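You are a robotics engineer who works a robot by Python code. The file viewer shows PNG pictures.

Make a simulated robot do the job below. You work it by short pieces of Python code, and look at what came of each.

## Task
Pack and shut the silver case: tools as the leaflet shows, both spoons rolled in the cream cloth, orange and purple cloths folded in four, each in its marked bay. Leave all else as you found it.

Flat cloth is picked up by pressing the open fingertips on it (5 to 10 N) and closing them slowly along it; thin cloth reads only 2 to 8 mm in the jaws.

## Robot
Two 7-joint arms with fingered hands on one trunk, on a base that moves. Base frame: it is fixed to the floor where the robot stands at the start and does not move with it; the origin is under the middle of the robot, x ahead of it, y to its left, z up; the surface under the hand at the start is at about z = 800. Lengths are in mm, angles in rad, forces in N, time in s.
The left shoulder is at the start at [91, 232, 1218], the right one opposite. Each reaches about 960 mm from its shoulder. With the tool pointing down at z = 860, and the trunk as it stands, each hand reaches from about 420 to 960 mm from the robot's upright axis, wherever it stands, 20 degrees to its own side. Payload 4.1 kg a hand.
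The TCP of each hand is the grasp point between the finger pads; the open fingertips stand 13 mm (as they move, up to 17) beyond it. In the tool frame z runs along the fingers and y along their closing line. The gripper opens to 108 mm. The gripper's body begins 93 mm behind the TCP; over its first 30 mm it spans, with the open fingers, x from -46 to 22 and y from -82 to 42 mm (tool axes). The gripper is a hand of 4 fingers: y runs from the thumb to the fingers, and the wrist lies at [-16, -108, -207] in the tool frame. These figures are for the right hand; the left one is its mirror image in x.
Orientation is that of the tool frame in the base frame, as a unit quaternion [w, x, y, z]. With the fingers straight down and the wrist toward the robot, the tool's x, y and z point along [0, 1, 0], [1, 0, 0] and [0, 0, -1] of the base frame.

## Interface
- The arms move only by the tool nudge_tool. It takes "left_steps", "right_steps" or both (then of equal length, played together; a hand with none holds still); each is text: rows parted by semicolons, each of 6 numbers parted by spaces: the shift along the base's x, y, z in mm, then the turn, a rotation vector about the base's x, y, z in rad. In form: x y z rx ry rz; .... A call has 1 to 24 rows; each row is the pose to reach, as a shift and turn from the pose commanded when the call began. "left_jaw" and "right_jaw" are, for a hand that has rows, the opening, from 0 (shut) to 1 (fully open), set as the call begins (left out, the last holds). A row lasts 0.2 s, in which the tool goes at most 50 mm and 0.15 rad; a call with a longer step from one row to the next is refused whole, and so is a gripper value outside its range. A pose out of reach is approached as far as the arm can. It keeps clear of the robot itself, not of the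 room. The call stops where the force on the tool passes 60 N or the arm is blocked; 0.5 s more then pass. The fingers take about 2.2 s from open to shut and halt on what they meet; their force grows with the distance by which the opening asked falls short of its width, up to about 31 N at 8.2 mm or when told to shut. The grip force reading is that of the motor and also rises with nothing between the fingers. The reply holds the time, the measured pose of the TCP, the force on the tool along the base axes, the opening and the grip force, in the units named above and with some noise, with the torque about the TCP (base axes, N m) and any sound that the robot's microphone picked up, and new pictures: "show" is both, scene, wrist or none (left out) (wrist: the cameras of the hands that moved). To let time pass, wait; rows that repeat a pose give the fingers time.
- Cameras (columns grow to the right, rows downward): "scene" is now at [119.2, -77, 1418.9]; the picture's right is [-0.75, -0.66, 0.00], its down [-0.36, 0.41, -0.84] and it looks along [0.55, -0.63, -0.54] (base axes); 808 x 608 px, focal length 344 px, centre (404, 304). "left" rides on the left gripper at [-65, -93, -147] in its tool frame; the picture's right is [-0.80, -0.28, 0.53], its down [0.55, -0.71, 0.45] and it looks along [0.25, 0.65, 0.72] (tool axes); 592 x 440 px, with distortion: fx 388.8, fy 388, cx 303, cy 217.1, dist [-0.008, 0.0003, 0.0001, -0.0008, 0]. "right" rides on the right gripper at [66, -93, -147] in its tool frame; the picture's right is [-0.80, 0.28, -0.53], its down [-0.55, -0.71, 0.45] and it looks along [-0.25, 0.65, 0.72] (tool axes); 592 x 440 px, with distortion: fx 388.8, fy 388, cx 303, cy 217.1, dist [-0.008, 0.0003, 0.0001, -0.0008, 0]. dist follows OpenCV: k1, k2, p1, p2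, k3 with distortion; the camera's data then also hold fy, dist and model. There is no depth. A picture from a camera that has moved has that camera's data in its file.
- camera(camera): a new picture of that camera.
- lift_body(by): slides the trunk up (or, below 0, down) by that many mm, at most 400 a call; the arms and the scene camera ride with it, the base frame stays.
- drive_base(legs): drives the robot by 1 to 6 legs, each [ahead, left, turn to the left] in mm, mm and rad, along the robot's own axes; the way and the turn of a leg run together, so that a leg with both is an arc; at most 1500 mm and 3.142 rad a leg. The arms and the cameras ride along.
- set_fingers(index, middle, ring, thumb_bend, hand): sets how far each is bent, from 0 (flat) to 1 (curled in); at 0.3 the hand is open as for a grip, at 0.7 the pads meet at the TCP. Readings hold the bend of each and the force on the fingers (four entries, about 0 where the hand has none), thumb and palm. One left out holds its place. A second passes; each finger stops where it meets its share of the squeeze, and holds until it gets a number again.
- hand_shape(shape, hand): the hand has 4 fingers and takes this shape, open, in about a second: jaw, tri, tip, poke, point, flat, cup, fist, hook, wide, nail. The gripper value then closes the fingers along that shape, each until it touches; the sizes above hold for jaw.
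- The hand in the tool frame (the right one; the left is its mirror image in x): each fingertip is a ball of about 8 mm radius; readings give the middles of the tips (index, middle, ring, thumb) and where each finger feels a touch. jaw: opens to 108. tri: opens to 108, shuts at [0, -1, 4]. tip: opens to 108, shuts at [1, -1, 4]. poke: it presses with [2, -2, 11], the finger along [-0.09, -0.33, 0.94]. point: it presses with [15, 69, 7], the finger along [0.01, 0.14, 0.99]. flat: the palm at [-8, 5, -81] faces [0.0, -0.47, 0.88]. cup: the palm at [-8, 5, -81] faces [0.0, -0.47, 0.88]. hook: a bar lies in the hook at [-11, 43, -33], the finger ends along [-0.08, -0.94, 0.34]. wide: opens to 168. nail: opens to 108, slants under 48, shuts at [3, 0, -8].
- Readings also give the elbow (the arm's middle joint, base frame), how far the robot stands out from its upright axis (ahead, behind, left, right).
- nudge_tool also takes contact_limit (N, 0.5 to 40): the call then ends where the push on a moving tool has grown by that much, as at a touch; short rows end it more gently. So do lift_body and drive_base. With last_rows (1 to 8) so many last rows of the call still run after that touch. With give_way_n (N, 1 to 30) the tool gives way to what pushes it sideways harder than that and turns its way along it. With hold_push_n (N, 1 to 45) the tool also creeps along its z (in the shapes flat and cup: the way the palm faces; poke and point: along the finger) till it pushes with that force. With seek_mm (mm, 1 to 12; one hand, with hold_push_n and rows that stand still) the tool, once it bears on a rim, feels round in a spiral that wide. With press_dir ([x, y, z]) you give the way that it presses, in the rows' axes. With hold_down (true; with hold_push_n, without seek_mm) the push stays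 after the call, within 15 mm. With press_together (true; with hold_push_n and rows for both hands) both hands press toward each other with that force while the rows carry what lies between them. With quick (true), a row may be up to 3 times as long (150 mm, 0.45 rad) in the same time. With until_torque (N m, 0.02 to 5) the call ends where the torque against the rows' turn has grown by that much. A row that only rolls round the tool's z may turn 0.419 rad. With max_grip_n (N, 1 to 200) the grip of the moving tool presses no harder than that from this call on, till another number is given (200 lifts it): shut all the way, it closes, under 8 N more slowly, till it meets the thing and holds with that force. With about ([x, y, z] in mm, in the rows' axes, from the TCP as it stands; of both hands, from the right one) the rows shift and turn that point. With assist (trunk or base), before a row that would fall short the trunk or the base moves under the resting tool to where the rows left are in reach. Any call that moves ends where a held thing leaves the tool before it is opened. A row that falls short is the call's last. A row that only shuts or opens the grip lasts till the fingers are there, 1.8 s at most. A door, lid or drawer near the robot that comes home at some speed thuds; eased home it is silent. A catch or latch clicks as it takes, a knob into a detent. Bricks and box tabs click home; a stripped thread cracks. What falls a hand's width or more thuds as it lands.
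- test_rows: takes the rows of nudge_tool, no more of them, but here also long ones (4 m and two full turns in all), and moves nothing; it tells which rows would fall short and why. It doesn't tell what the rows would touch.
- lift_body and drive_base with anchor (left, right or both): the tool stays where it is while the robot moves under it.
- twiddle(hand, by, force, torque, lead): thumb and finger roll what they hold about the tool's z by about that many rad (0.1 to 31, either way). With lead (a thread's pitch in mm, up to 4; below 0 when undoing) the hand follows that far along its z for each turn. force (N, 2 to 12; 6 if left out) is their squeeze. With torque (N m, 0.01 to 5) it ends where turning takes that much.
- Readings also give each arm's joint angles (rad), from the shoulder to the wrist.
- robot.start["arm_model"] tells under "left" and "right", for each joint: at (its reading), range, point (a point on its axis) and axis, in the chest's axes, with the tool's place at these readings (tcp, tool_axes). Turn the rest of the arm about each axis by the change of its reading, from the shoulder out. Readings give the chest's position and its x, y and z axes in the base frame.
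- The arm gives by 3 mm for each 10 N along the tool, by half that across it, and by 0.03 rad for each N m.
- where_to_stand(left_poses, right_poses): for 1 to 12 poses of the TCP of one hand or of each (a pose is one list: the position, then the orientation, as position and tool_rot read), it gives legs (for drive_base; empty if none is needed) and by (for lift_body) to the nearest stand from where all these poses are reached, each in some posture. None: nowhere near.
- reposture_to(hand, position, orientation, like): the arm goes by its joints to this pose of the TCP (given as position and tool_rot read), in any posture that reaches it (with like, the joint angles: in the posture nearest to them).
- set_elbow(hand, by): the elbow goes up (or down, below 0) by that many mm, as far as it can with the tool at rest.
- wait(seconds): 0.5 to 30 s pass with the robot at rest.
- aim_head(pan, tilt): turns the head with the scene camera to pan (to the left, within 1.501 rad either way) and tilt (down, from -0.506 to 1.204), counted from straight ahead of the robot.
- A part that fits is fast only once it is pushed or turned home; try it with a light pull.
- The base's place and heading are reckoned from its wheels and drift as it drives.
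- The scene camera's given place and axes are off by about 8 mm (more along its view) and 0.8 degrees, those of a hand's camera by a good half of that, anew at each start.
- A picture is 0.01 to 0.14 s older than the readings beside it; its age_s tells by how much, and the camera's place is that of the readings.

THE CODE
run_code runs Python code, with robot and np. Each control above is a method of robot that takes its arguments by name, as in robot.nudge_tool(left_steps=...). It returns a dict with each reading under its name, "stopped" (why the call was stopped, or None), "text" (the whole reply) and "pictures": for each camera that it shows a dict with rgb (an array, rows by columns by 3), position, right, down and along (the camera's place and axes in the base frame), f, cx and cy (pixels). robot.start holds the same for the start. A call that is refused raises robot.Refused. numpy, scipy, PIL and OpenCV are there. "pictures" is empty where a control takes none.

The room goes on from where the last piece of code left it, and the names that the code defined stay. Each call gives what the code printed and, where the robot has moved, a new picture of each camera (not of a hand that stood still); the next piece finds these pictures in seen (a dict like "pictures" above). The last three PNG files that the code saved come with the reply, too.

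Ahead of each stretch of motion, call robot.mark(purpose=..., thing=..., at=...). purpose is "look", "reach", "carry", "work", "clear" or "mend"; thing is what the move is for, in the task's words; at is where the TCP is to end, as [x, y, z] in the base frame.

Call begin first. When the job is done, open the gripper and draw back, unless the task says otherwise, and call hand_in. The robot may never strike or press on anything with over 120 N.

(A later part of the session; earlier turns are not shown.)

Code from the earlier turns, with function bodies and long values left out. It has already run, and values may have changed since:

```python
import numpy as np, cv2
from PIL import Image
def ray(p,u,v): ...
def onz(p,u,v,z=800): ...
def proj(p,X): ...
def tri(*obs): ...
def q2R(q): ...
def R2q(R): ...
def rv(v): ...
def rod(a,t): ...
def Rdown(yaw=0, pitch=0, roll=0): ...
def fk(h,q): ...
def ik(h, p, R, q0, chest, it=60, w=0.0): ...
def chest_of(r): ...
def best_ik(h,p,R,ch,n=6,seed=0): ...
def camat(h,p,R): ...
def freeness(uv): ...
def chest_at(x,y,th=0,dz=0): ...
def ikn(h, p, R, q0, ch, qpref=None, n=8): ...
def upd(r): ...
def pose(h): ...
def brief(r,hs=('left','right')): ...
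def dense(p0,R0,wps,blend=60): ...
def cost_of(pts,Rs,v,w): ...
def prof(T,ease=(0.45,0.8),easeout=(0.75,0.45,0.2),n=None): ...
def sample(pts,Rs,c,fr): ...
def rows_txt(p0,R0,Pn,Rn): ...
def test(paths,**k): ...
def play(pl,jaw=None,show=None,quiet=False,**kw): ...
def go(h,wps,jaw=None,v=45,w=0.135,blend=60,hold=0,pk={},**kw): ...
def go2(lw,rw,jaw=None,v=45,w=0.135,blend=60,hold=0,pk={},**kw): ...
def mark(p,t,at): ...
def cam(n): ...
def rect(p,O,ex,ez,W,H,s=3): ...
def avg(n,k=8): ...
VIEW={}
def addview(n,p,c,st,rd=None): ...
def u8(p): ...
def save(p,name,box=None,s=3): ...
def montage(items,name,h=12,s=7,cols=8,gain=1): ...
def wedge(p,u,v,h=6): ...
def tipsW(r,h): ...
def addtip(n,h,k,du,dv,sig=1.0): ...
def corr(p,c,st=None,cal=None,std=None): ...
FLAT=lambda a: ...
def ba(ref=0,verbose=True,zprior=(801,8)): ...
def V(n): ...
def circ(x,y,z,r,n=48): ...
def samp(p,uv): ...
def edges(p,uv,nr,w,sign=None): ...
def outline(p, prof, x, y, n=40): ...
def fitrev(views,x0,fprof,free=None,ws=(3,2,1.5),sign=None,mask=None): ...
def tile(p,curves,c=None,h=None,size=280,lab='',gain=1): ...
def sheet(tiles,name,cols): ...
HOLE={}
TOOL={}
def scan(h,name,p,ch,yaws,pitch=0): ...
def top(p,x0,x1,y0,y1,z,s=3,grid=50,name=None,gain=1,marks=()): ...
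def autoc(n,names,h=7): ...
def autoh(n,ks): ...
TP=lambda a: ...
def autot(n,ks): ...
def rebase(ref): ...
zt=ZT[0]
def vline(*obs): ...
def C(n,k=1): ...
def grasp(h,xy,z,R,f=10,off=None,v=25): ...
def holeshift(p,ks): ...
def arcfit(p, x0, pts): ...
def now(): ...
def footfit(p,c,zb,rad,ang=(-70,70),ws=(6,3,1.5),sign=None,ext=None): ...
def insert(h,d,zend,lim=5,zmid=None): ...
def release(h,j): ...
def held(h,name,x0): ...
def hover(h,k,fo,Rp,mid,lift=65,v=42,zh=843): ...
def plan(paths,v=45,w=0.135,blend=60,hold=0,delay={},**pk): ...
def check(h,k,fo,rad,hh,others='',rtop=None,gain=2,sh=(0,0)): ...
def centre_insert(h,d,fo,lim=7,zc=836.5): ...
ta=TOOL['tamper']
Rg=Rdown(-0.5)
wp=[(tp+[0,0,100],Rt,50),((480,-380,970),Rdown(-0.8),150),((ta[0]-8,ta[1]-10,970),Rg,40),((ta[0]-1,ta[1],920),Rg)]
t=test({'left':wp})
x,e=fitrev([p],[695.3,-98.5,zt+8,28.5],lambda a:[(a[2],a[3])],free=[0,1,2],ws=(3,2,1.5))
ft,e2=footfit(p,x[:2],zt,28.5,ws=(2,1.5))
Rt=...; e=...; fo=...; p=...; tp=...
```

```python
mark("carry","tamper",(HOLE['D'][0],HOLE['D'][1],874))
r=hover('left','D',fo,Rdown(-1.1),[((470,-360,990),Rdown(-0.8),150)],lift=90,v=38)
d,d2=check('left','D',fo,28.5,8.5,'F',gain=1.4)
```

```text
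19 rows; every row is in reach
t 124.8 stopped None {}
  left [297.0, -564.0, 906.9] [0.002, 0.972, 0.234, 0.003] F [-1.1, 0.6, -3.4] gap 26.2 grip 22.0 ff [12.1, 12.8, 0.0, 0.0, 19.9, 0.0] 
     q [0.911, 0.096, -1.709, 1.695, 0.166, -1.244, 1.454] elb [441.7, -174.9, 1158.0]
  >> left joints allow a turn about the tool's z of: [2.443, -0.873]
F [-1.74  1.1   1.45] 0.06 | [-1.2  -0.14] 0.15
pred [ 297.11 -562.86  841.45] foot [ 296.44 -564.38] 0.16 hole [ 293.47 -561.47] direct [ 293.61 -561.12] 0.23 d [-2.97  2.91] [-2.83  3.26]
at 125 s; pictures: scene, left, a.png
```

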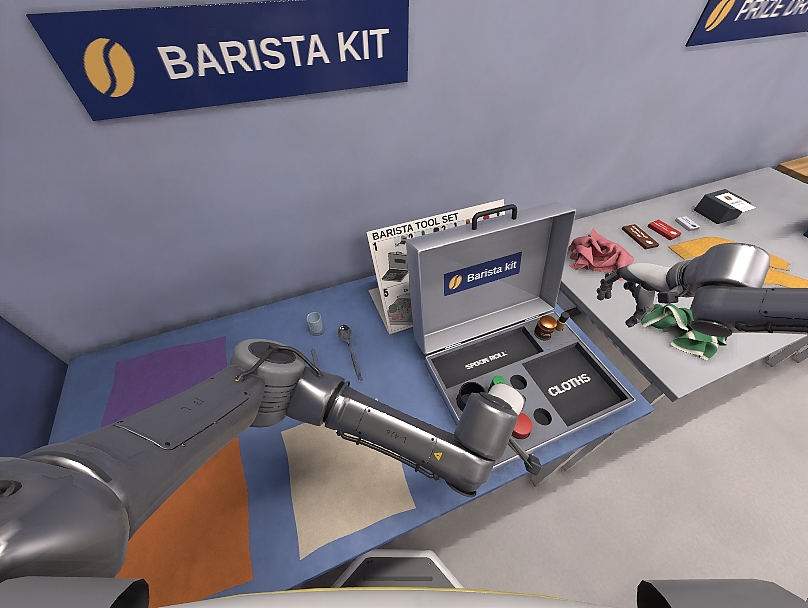

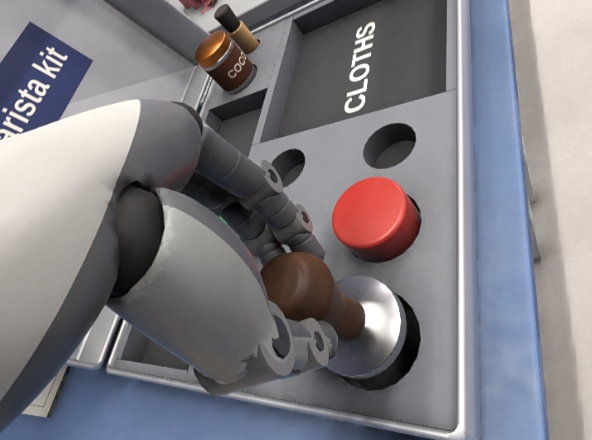

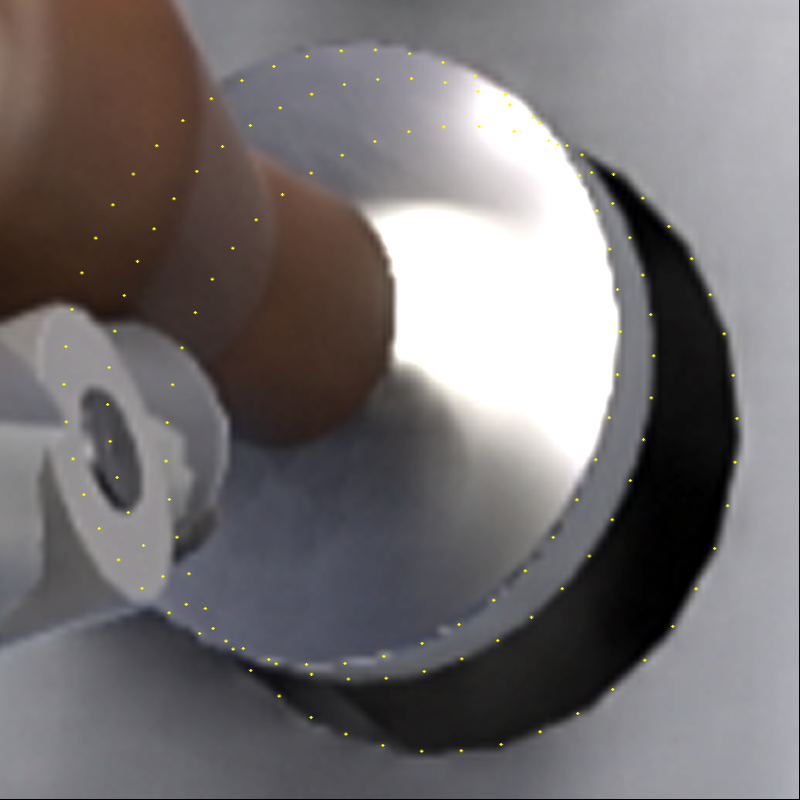

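```python
r=centre_insert('left',np.array([-2.8,3.2]),fo,lim=9)
```

```text
rest [0.6 0.4] [ 293.6 -561.2  902.9]
t 127.9 stopped stopped in row 8 (left hand): the force on the tool changed by as much as was asked; the commanded pose now lies on the row's line, as far along as the tool got {}
  left [294.2, -561.8, 873.5] [0.002, 0.972, 0.234, 0.003] F [-0.2, 0.5, -1.9] gap 25.9 grip 21.8 ff [10.6, 12.9, 0.0, 0.0, 19.7, 0.0] 
     q [0.871, 0.084, -1.745, 1.616, 0.12, -1.18, 1.471] elb [429.1, -173.0, 1146.5]
  >> left joints allow a turn about the tool's z of: [2.269, -0.873]
  >> stopped in row 8 (left hand): the force on the tool changed by as much as was asked; the commanded pose now lies on the row's line, as far along as the tool got
foot z 808.0582870467997 xy err [ 0. -1.]
at 128 s; pictures: scene, left
```

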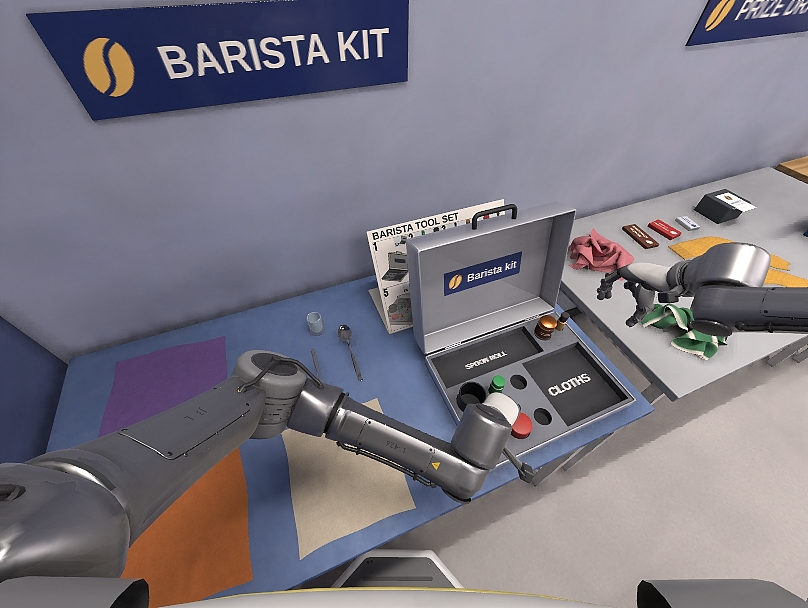

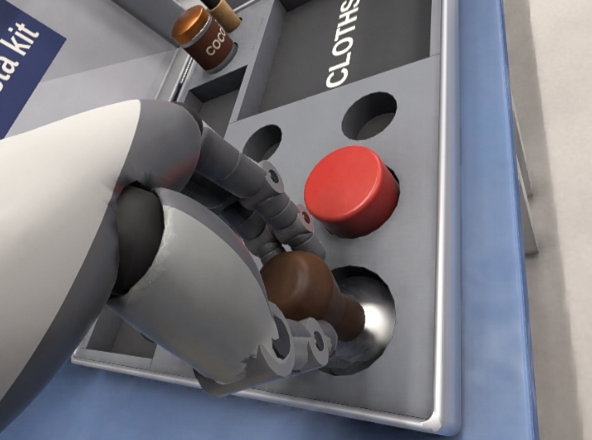

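```python
tp,Rt=pose('left');mark("clear","tamper",tp+[0,0,80]);r=release('left',0.52)
g1=TOOL['glass1'];g2=TOOL['glass2'];Rl=Rdown(-0.55);Rr2=Rdown(-0.2)
lw=[(tp+[0,0,85],Rt,50),((520,-400,975),Rdown(-0.8),150),((g1[0]-10,g1[1]-3,955),Rl,40),((g1[0]-1,g1[1],900),Rl)]
rw=[((400,-620,1010),Rr2,150),((g2[0]+8,g2[1]-15,950),Rr2,40),((g2[0],g2[1],900),Rr2)]
t=test({'left':lw+[((g1[0],g1[1],848),Rl),((g1[0],g1[1],940),Rl),((500,-500,975),Rdown(-0.9)),((384,-710,930),Rdown(-1.25)),((384,-710,852),Rdown(-1.25))]})
t=test({'left':lw,'right':rw},delay={'right':8})
if 'every row' in t['text']:
    mark("reach","glasses",(g2[0],g2[1],848));r=go2(lw,rw,jaw=(0.62,0.62),pk=dict(delay={'right':8}))
    T=[];GL={}
    for h,g in(('left',g1),('right',g2)):
        p=C(h,3);g=np.array([g[0],g[1],20,59,20]);x,e=fitrev([p],g,TP,free=[0,1],ws=(6,3,1.5));x,e=fitrev([p],x,TP,ws=(2,1.5));print(h,x,e,g);GL[h]=x
        T.append(tile(p,[circ(x[0],x[1],z,r_) for z,r_ in TP(x)],size=600,gain=1.3))
    sheet(T,'b.png',2)
```

```text
34 rows; every row is in reach
23 rows; every row is in reach
t 135.4 stopped None {}
  left [787.3, -300.1, 901.1] [-0.002, 0.873, 0.487, 0.0] F [0.4, -0.3, -0.6] gap 64.9 grip 0.0 ff [0.0, 0.0, 0.0, 0.0, 0.0, 0.0] 
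     q [0.916, 0.768, -1.452, 1.346, 0.52, -0.667, 1.239] elb [541.7, 41.6, 1250.2]
  right [342.3, -410.3, 900.4] [-0.002, 0.774, 0.633, -0.001] F [-0.1, -0.4, 0.5] gap 66.0 grip 0.1 ff [0.0, 0.0, 0.1, 0.0, 0.0, 0.0] 
     q [0.668, 0.672, -1.749, 2.176, -0.134, -1.428, 1.696] elb [103.2, -709.9, 1161.0]
  >> left joints allow a turn about the tool's z of: [0.524, -1.745]
  >> right joints allow a turn about the tool's z of: [1.396, -4.712]
left [ 785.02 -299.91   19.65   59.9    19.76] 0.10244831143018018 [ 787.28 -300.08   20.     59.     20.  ]
right [ 342.76 -410.65   19.94   59.     19.79] 0.2624233759066783 [ 341.56 -411.35   20.     59.     20.  ]
at 135 s; pictures: scene, right, left, b.png
```

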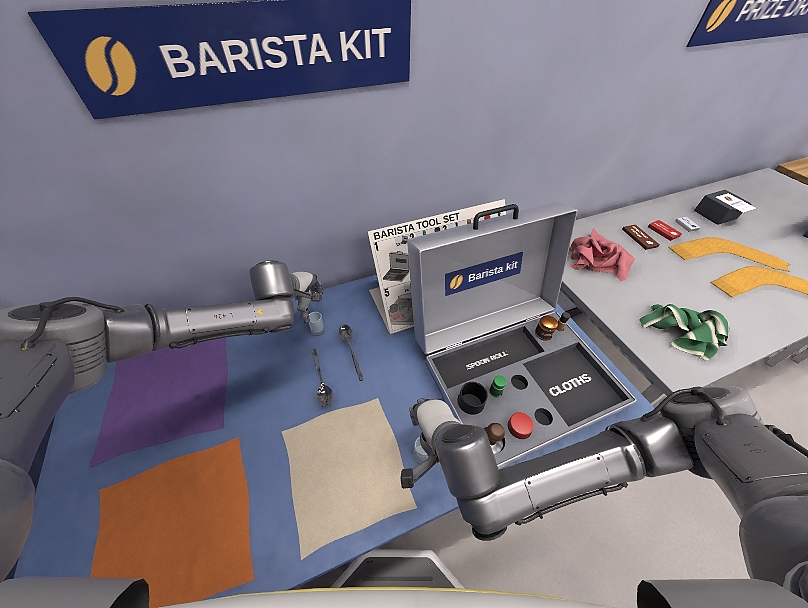

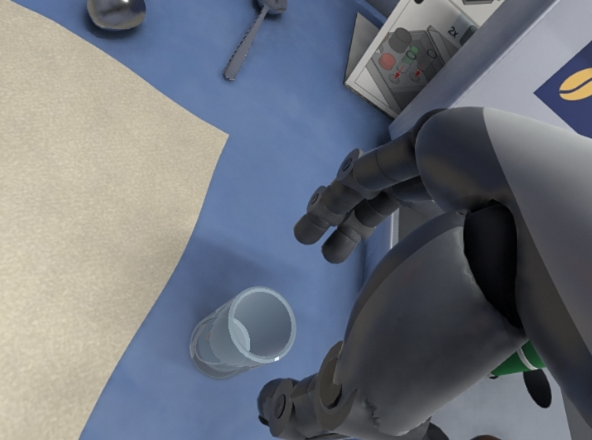

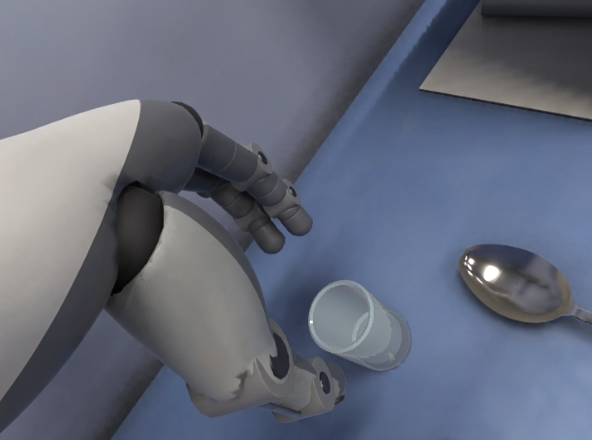

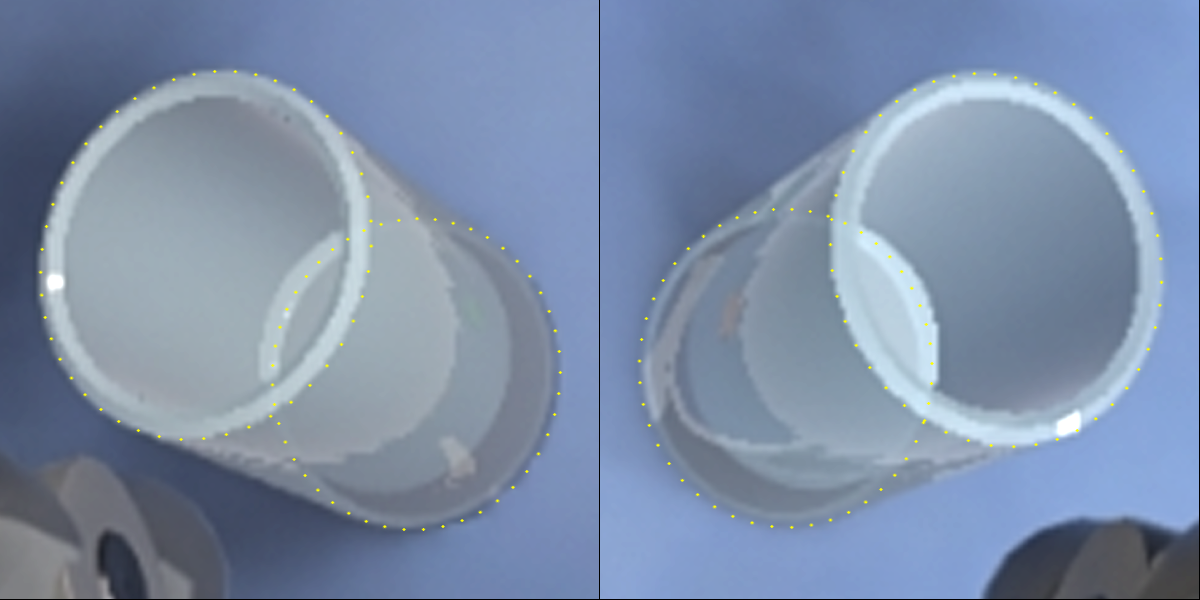

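```python
pl=np.array([*GL['left'][:2],849])-Rl@[1.0,-1.5,0];pr=np.array([*GL['right'][:2],849])-Rr2@[-1.0,-1.5,0]
r=go2([(pl,Rl)],[(pr,Rr2)],v=25,quiet=True)
r=upd(robot.nudge_tool(left_steps='0 0 0 0 0 0',right_steps='0 0 0 0 0 0',left_jaw=0.0,right_jaw=0.0,max_grip_n=10));brief(r)
foL=held('left','glass1',GL['left']);foR=held('right','glass2',GL['right'])
if 28<r['right_finger_gap']<42 and not r['stopped']:
    mark("carry","glass",(HOLE['F'][0],HOLE['F'][1],856))
    r=hover('right','F',foR,Rdown(-0.15),[((325,-560,965),Rdown(-0.2),100)],lift=105,v=40)
    d,d2=check('right','F',foR,19.8,59.5,'',gain=1.4)
```

```text
t 138.9 stopped None {}
  left [785.1, -301.4, 848.7] [0.0, 0.873, 0.488, 0.001] F [-0.2, -0.3, -0.1] gap 31.7 grip 6.9 ff [3.1, 4.1, 0.1, 0.1, 7.3, 0.1] 
     q [0.85, 0.672, -1.442, 1.182, 0.452, -0.579, 1.241] elb [524.3, 21.8, 1210.6]
  right [343.7, -409.5, 848.6] [0.002, 0.774, 0.633, 0.0] F [0.3, 0.6, -0.1] gap 32.1 grip 7.5 ff [3.3, 3.5, 0.0, 0.0, 7.0, 0.0] 
     q [0.62, 0.637, -1.773, 2.014, -0.202, -1.314, 1.735] elb [93.7, -698.9, 1145.3]
  >> left joints allow a turn about the tool's z of: [0.524, -1.396]
  >> right joints allow a turn about the tool's z of: [1.571, -5.236]
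glass1 sil [ 783.39 -298.7 ] 0.29 foot [ 783.5  -298.65] 0.17 foot in tool [ 1.43 -2.85 47.44]
glass2 sil [ 342.98 -410.5 ] 0.36 foot [ 342.86 -410.75] 0.1 foot in tool [-1.27 -0.72 47.34]
12 rows; every row is in reach
t 143.2 stopped None {}
  right [287.7, -704.8, 889.0] [0.0, 0.759, 0.651, 0.0] F [-0.2, 0.1, -0.6] gap 31.0 grip 10.5 ff [5.0, 4.8, 0.0, 0.0, 9.1, 0.0] 
     q [0.553, 1.312, -1.567, 1.946, -0.234, -0.524, 1.665] elb [-61.5, -809.4, 1310.8]
  >> right joints allow a turn about the tool's z of: [2.094, -5.411]
pred [ 286.8  -705.95  841.66] foot [ 287.41 -705.28] 0.19 hole [ 285.81 -704.16] direct [ 286.77 -704.72] 0.12 d [-1.6   1.12] [-0.65  0.56]
at 143 s; pictures: scene, right, left, a.png
```

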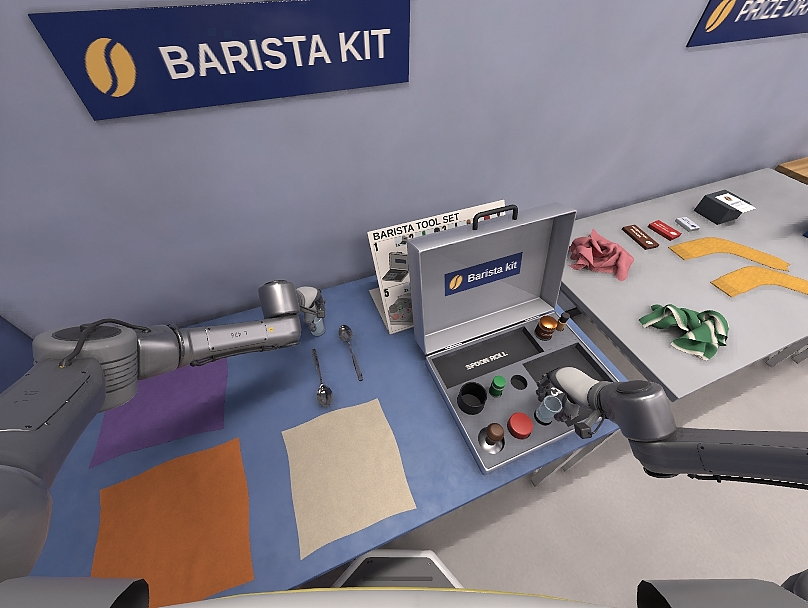

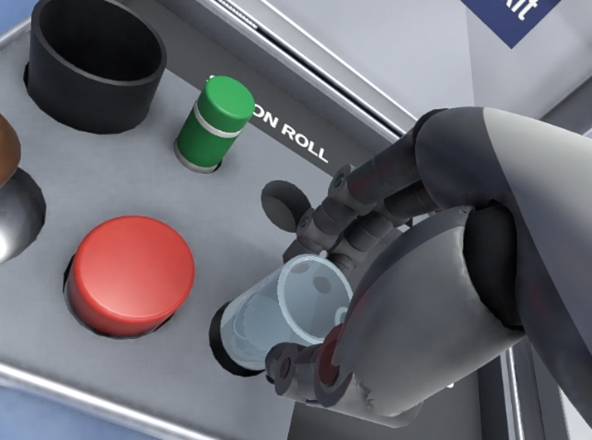

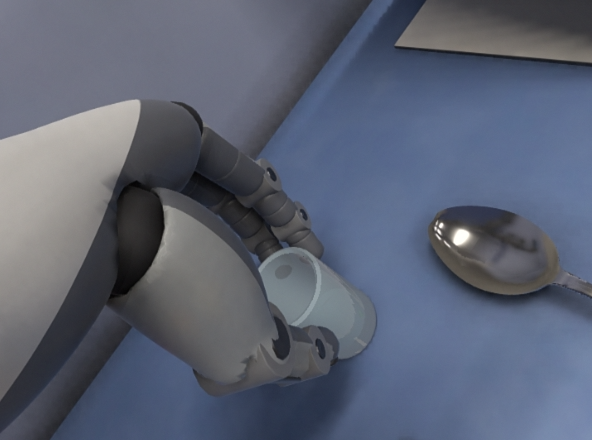

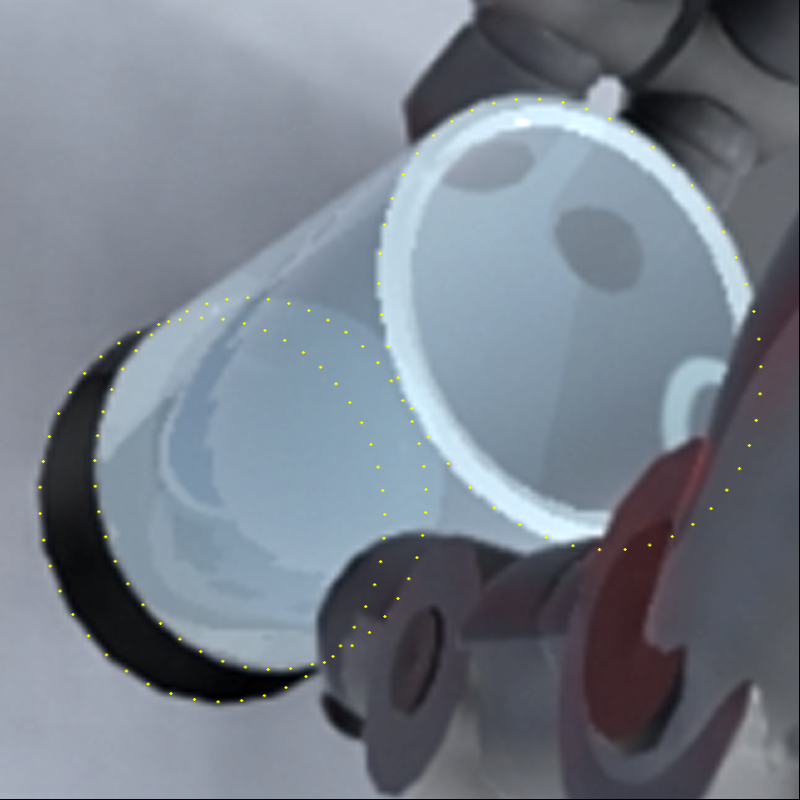

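```python
r=insert('right',(-0.7,0.6),808+foR[2]-4,lim=6);print('foot z',r['right_position'][2]-foR[2])
```

```text
t 145.7 stopped stopped in row 8 (right hand): the force on the tool changed by as much as was asked; the commanded pose now lies on the row's line, as far along as the tool got {}
  right [287.9, -703.1, 856.0] [0.0, 0.759, 0.651, 0.001] F [0.0, 0.4, 1.1] gap 30.6 grip 9.6 ff [4.4, 4.6, 0.0, 0.0, 9.1, 0.0] 
     q [0.485, 1.244, -1.522, 1.848, -0.286, -0.492, 1.677] elb [-62.1, -799.9, 1285.5]
  >> right joints allow a turn about the tool's z of: [2.269, -5.411]
  >> stopped in row 8 (right hand): the force on the tool changed by as much as was asked; the commanded pose now lies on the row's line, as far along as the tool got
foot z 808.663214877289
at 146 s; pictures: scene, right
```

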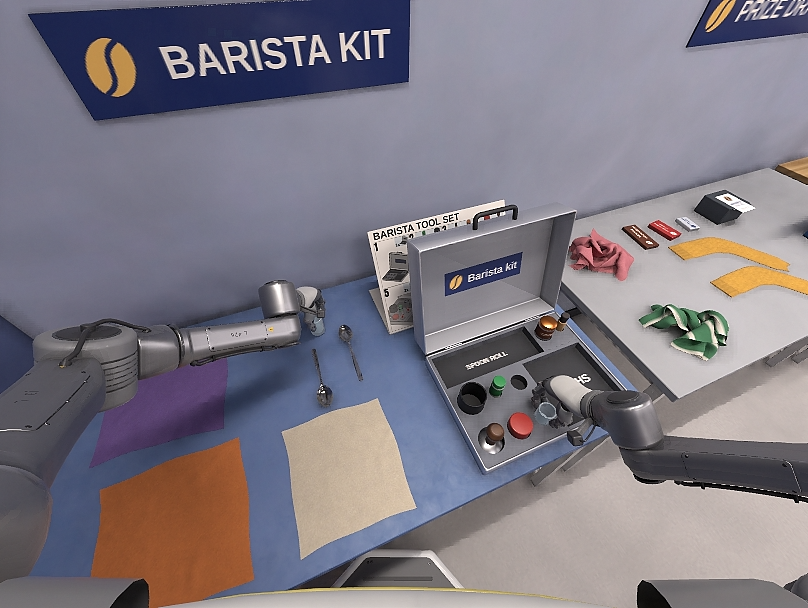

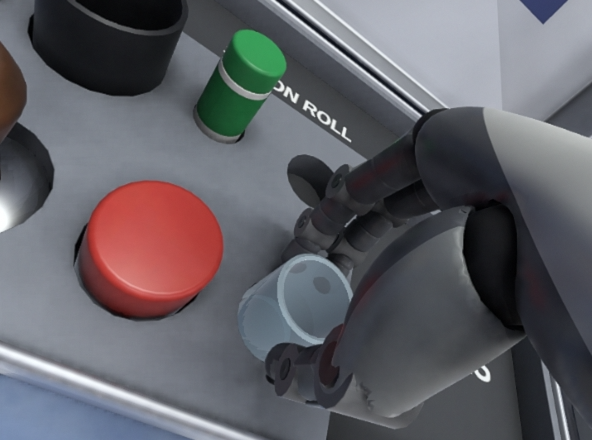

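```python
tp,Rt=pose('right');mark("clear","glass",(340,-910,1040));r=release('right',0.53)
rw=[(tp+[0,0,85],Rt,50),((330,-910,1040),Rdown(-0.2))]
tl,Rl0=pose('left');H=HOLE['C'];Rp=Rdown(-1.0);pp=np.array([H[0],H[1],843])-Rp@foL+[-1.5,2.5,0]
lw=[(tl+[0,0,80],Rl0,40),((480,-440,975),Rdown(-0.8),120),(pp+[0,0,65],Rp,40),(pp,Rp)]
t=test({'left':lw,'right':rw},delay={'right':0},v=42)
if 'every row' in t['text']:
    mark("carry","second glass",(H[0],H[1],856));r=go2(lw,rw,v=42,hold=1,pk=dict(delay={'right':0}))
    d,d2=check('left','C',foL,19.8,59.5,'',gain=1.4,sh=(-1,0.5))
```

```text
20 rows; every row is in reach
t 152.9 stopped None {}
  left [383.7, -710.9, 889.3] [0.0, 0.959, 0.282, -0.001] F [0.9, -0.1, -0.4] gap 33.1 grip 10.1 ff [3.7, 6.2, 0.0, 0.0, 9.7, 0.0] 
     q [1.161, -0.206, -1.777, 0.963, 0.534, -0.831, 1.443] elb [389.1, -295.0, 1230.1]
  right [331.5, -909.1, 1038.1] [0.0, 0.774, 0.633, -0.001] F [-0.1, 0.1, 0.0] gap 57.3 grip 0.1 ff [0.1, 0.0, 0.1, 0.1, 0.0, 0.0] 
     q [1.281, 1.529, -2.075, 1.751, 0.52, -0.093, 1.229] elb [-32.4, -822.5, 1466.6]
  >> left joints allow a turn about the tool's z of: [0.698, -0.175]
  >> right joints allow a turn about the tool's z of: [2.618, -5.934]
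pred [ 383.27 -707.76  841.86] foot [ 383.05 -708.  ] 0.09 hole [ 382.67 -709.76] direct [ 381.65 -709.5 ] 0.14 d [-0.38 -1.76] [-1.4  -1.49]
at 153 s; pictures: scene, right, left, a.png
```

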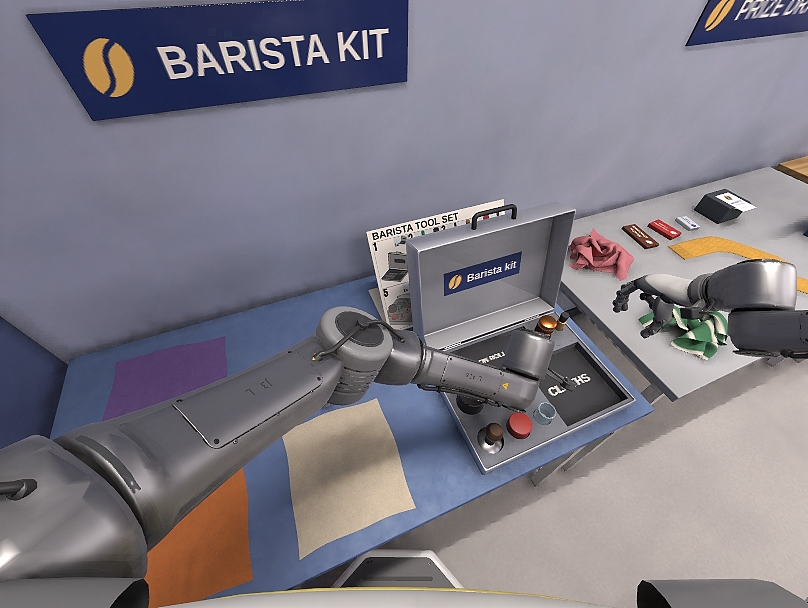

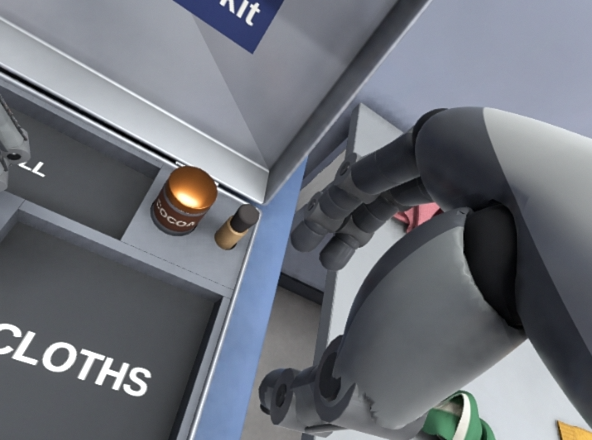

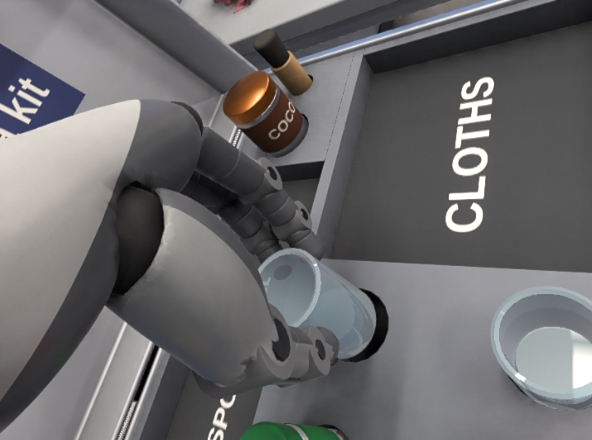

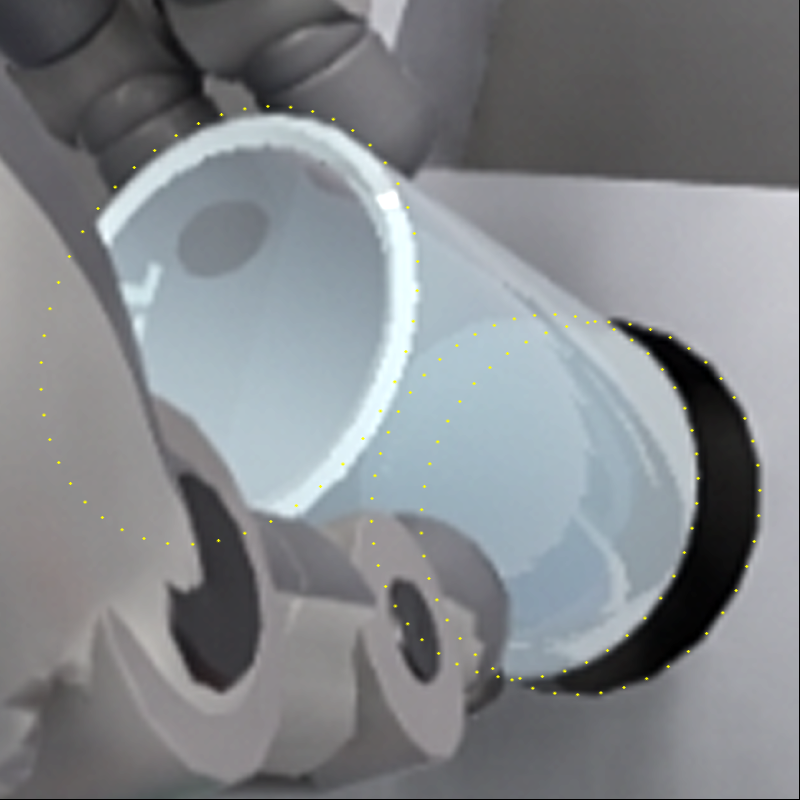

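```python
r=centre_insert('left',np.array([-1.2,-1.4]),foL,lim=6)
```

```text
rest [0.9 0.1] [ 381.6 -712.4  882.6]
t 155.3 stopped stopped in row 6 (left hand): the force on the tool changed by as much as was asked; the commanded pose now lies on the row's line, as far along as the tool got {}
  left [384.5, -712.3, 868.0] [-0.001, 0.959, 0.282, -0.002] F [-0.9, 0.0, -1.5] gap 32.4 grip 10.4 ff [4.2, 5.8, 0.0, 0.1, 9.7, 0.0] 
     q [1.119, -0.246, -1.791, 0.867, 0.524, -0.782, 1.422] elb [373.3, -295.0, 1215.4]
  >> left joints allow a turn about the tool's z of: [0.524, 0.0]
  >> stopped in row 6 (left hand): the force on the tool changed by as much as was asked; the commanded pose now lies on the row's line, as far along as the tool got
foot z 820.564792203277 xy err [2. 0.]
at 155 s; pictures: scene, left
```

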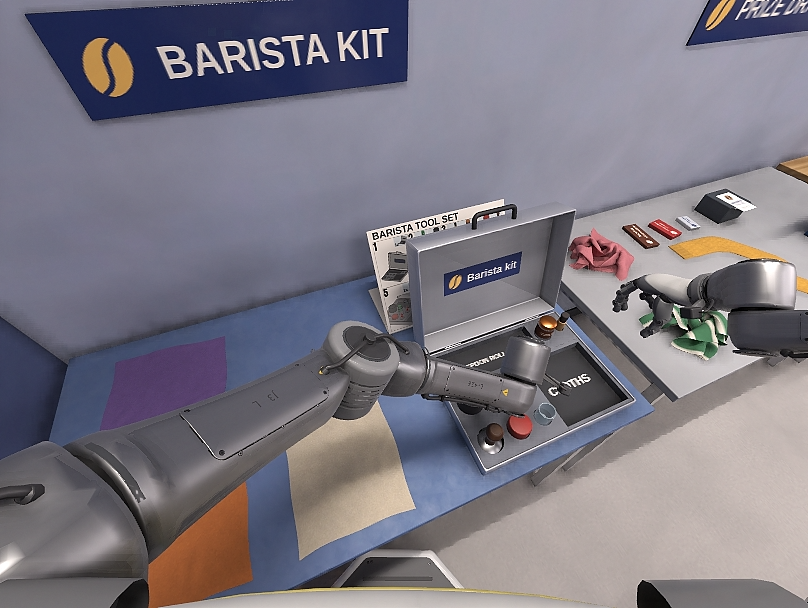

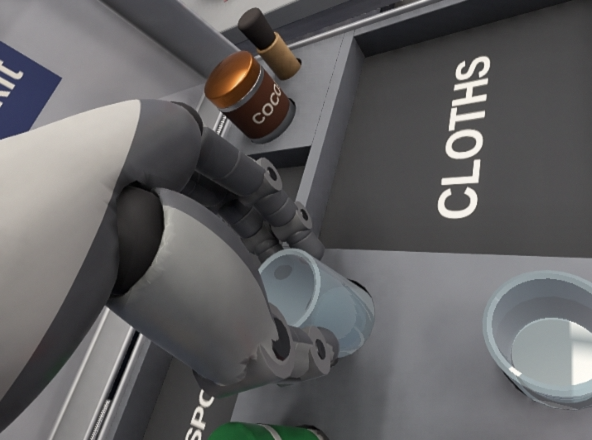

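```python
r=insert('left',(-1.5,-0.5),808+foL[2]-4,lim=7,zmid=866.5);print('foot z',r['left_position'][2]-foL[2])
```

```text
t 156.8 stopped None {}
  left [381.1, -712.1, 853.9] [0.0, 0.96, 0.281, 0.0] F [1.2, 0.5, 5.1] gap 31.8 grip 10.2 ff [4.1, 6.5, 0.0, 0.1, 9.8, 0.0] 
     q [1.089, -0.281, -1.808, 0.787, 0.524, -0.744, 1.405] elb [357.9, -296.0, 1207.2]
  >> left joints allow a turn about the tool's z of: [0.524, 0.0]
foot z 806.4647922032769
at 157 s; pictures: scene, left
```

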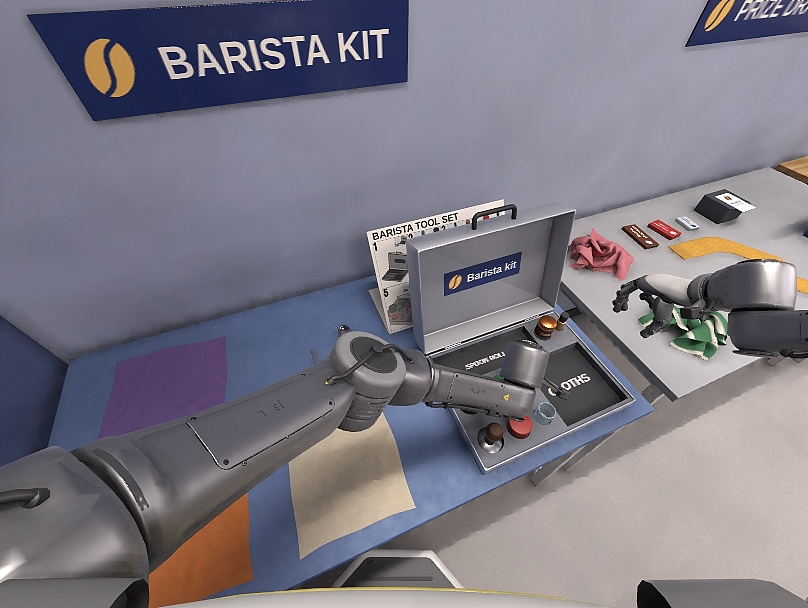

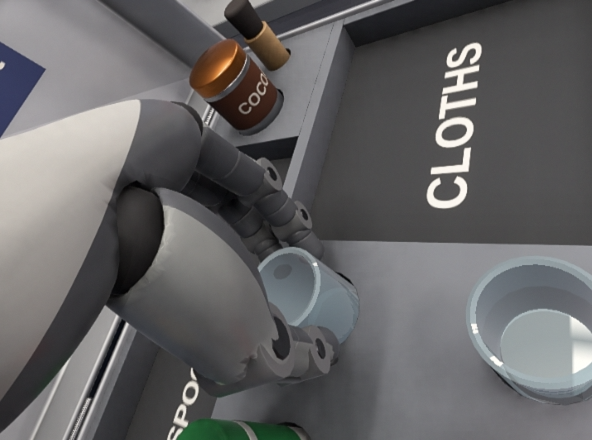

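```python
ims=[top(V(n),530,800,-420,-210,zt+8,3.2,grid=20,gain=1.2) for n in('R8','R1','S5')]
Image.fromarray(np.hstack(ims)).save('a.png')
save(VIEW['R8']['p'],'b.png',(0,20,300,220),5)
save(VIEW['R1']['p'],'c.png',(50,250,250,400),7)
```

```text
at 157 s; pictures: b.png, c.png
```

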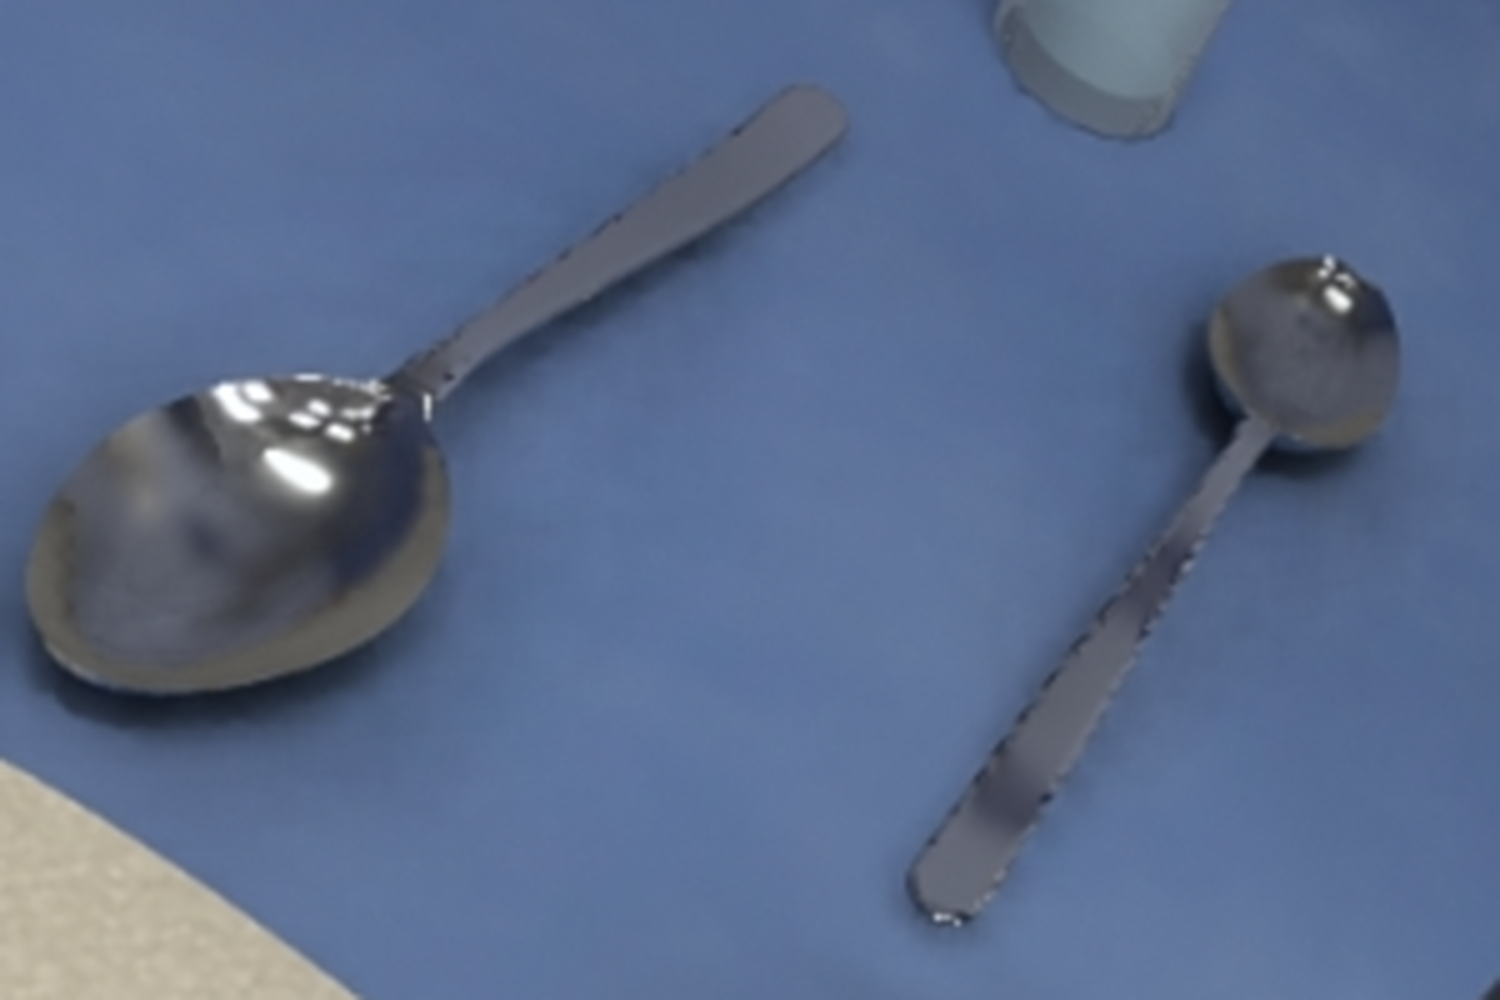

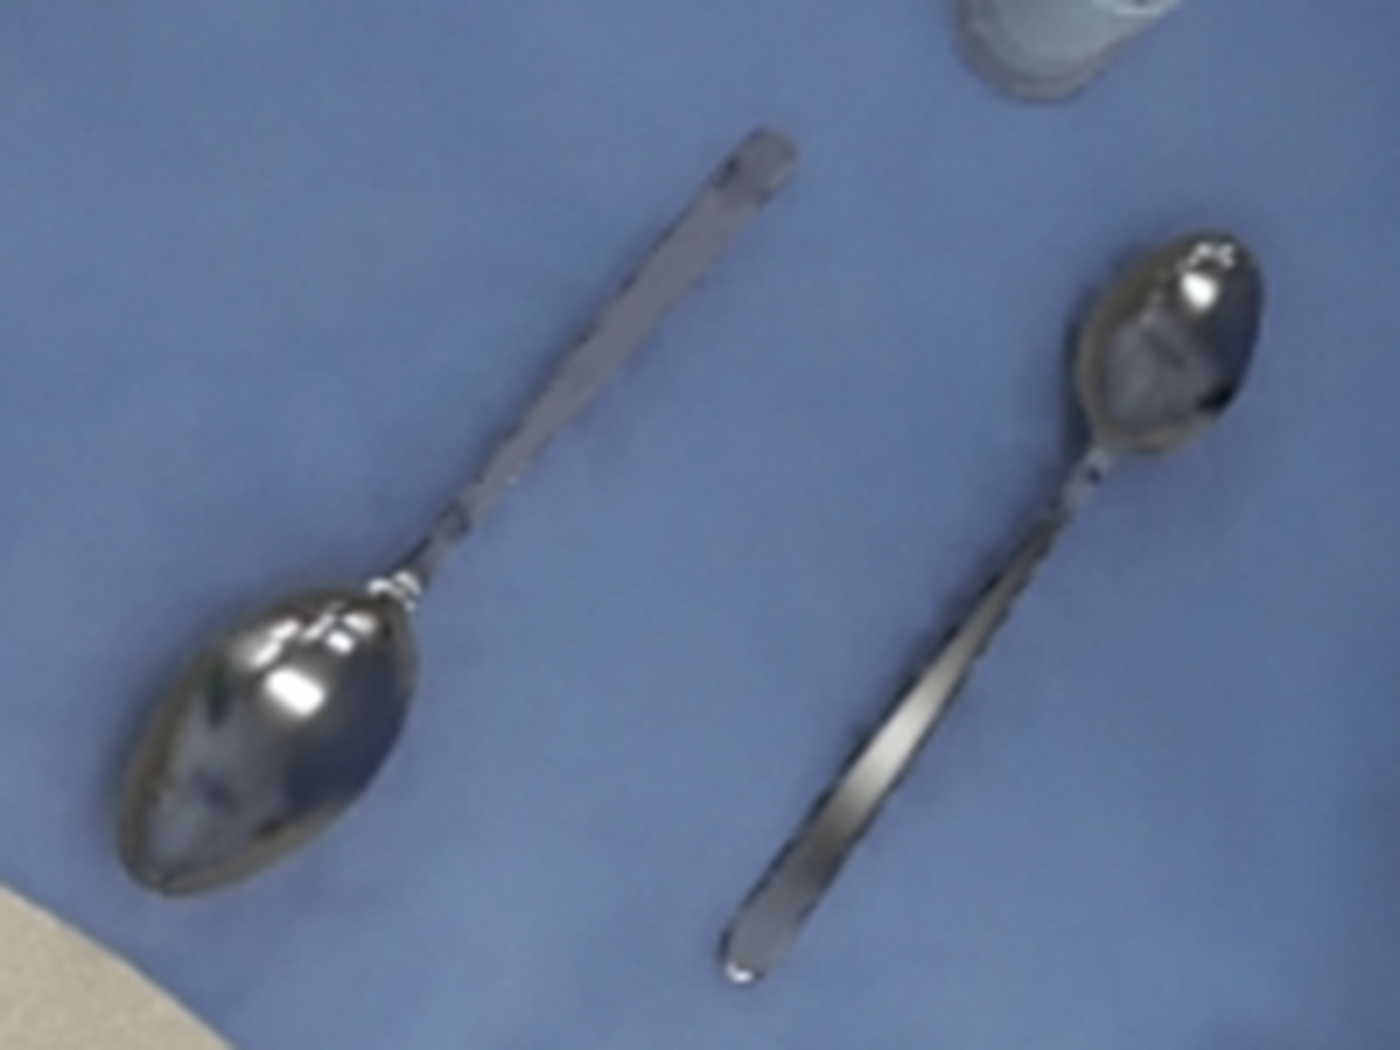

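```python
a8=lambda u,v:(V('R8'),u/5-0.4,20+v/5-0.4);a1=lambda u,v:(V('R1'),50+u/7-0.43,250+v/7-0.43)
SP={}
for n,pts in dict(s1=dict(end=((833,96),(785,135)),neck=((405,400),(385,595)),tip=((50,645),(148,886))),s2=dict(end=((940,918),(738,978)),neck=((1262,425),(1108,448)),tip=((1338,260),(1225,235)))).items():
    SP[n]={}
    for k,(a,b) in pts.items():
        X,e=tri(a8(*a),a1(*b));SP[n][k]=X;print(n,k,X,e)
def onplane(obs,A,B):
    o,d=ray(*obs);ax=(B-A)*[1,1,0];ax/=np.linalg.norm(ax);n=np.array([-ax[1],ax[0],0]);X=o+d*((A-o)@n)/(d@n);return round((X-A)@ax,1),round(X[2]-zt,1)
print([onplane(a8(*q),SP['s1']['tip'],SP['s1']['end']) for q in[(405,400),(430,375),(480,345),(540,302),(600,262),(680,212),(760,155),(820,108)]])
print([onplane(a1(*q),SP['s1']['tip'],SP['s1']['end']) for q in[(385,595),(445,530),(500,470),(600,350),(700,228),(770,152)]])
print([onplane(a8(*q),SP['s2']['tip'],SP['s2']['end']) for q in[(1262,425),(1225,475),(1170,560),(1110,650),(1050,745),(1000,820),(950,895)]])
for n in SP: print(n,np.linalg.norm(SP[n]['tip']-SP[n]['end']),np.arctan2(*(SP[n]['end']-SP[n]['tip'])[1::-1]))
```

```text
s1 end [ 727.17 -268.16  803.62] [0.1, 0.1]
s1 neck [ 600.01 -257.15  816.28] [0.5, 0.5]
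s1 tip [ 537.62 -252.2   822.06] [1.6, 1.6]
s2 end [ 575.12 -355.78  803.95] [0.1, 0.1]
s2 neck [ 701.32 -364.85  816.5 ] [0.8, 0.8]
s2 tip [ 761.59 -364.    815.79] [1.2, 1.2]
[(np.float64(62.9), np.float64(15.0)), (np.float64(68.2), np.float64(16.3)), (np.float64(80.3), np.float64(13.7)), (np.float64(95.4), np.float64(12.4)), (np.float64(112.0), np.float64(10.0)), (np.float64(136.8), np.float64(5.5)), (np.float64(163.7), np.float64(2.9)), (np.float64(185.2), np.float64(2.1))]
[(np.float64(68.1), np.float64(-7.3)), (np.float64(78.7), np.float64(11.8)), (np.float64(88.9), np.float64(27.3)), (np.float64(124.9), np.float64(10.0)), (np.float64(170.9), np.float64(-20.2)), (np.float64(184.0), np.float64(4.5))]
[(np.float64(129.6), np.float64(70.8)), (np.float64(122.0), np.float64(52.4)), (np.float64(133.3), np.float64(41.4)), (np.float64(140.1), np.float64(24.0)), (np.float64(157.1), np.float64(16.2)), (np.float64(163.2), np.float64(0.9)), (np.float64(169.5), np.float64(-15.2))]
s1 191.1067913822834 -0.0839796255604698
s2 187.0220121312433 3.097555604547685
at 157 s; pictures: none, as the robot has not moved
```

```python
tp,Rt=pose('left');mark("clear","second glass",tp+[0,0,90]);r=release('left',0.5)
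G1=np.array([625.3,-259.6]);Rg1=Rdown(-1.655);G2=np.array([676.8,-363.1]);Rg2=Rdown(-1.642)
Pl1=np.array([447.6,-261.3]);Pl2=np.array([424.4,-232.7]);Rpl=Rdown(-0.18)
mark("reach","first spoon",(*G1,816))
wp=[(tp+[0,0,95],Rt,50),((470,-450,970),Rdown(-1.15),120),((G1[0]-10,G1[1]-10,920),Rg1,40),((*G1,865),Rg1)]
t=test({'left':wp+[((*G1,816),Rg1),((*G1,870),Rg1),((*Pl1,870),Rpl),((*Pl1,816),Rpl),((*Pl1,880),Rpl),((*G2,870),Rg2),((*G2,816),Rg2),((*G2,880),Rg2),((*Pl2,880),Rpl),((*Pl2,816),Rpl)]})
t=test({'left':wp})
if 'every row' in t['text']:
    r=go('left',wp,jaw=0.45);print(r['left_fingertips'])
    p=C('left',3);top(p,520,790,-420,-190,zt+13,4,grid=20,name='a.png',gain=1.3,marks=[G1,G2])
```

```text
57 rows; every row is in reach
17 rows; every row is in reach
t 163.3 stopped None {}
  left [626.3, -257.4, 863.7] [0.004, 0.999, -0.043, 0.0] F [0.0, 1.0, 0.4] gap 48.2 grip 0.1 ff [0.0, 0.0, 0.0, 0.0, 0.0, 0.0] 
     q [1.115, 0.909, -2.063, 1.525, 0.354, 0.122, 0.824] elb [563.9, 67.3, 1321.5]
  >> left joints allow a turn about the tool's z of: [5.061, -3.142]
[[-9.9, 31.2, 3.6], [9.1, 32.6, 5.1], [27.1, -7.6, -59.7], [3.8, -32.4, 3.4]]
at 163 s; pictures: scene, left, a.png
```

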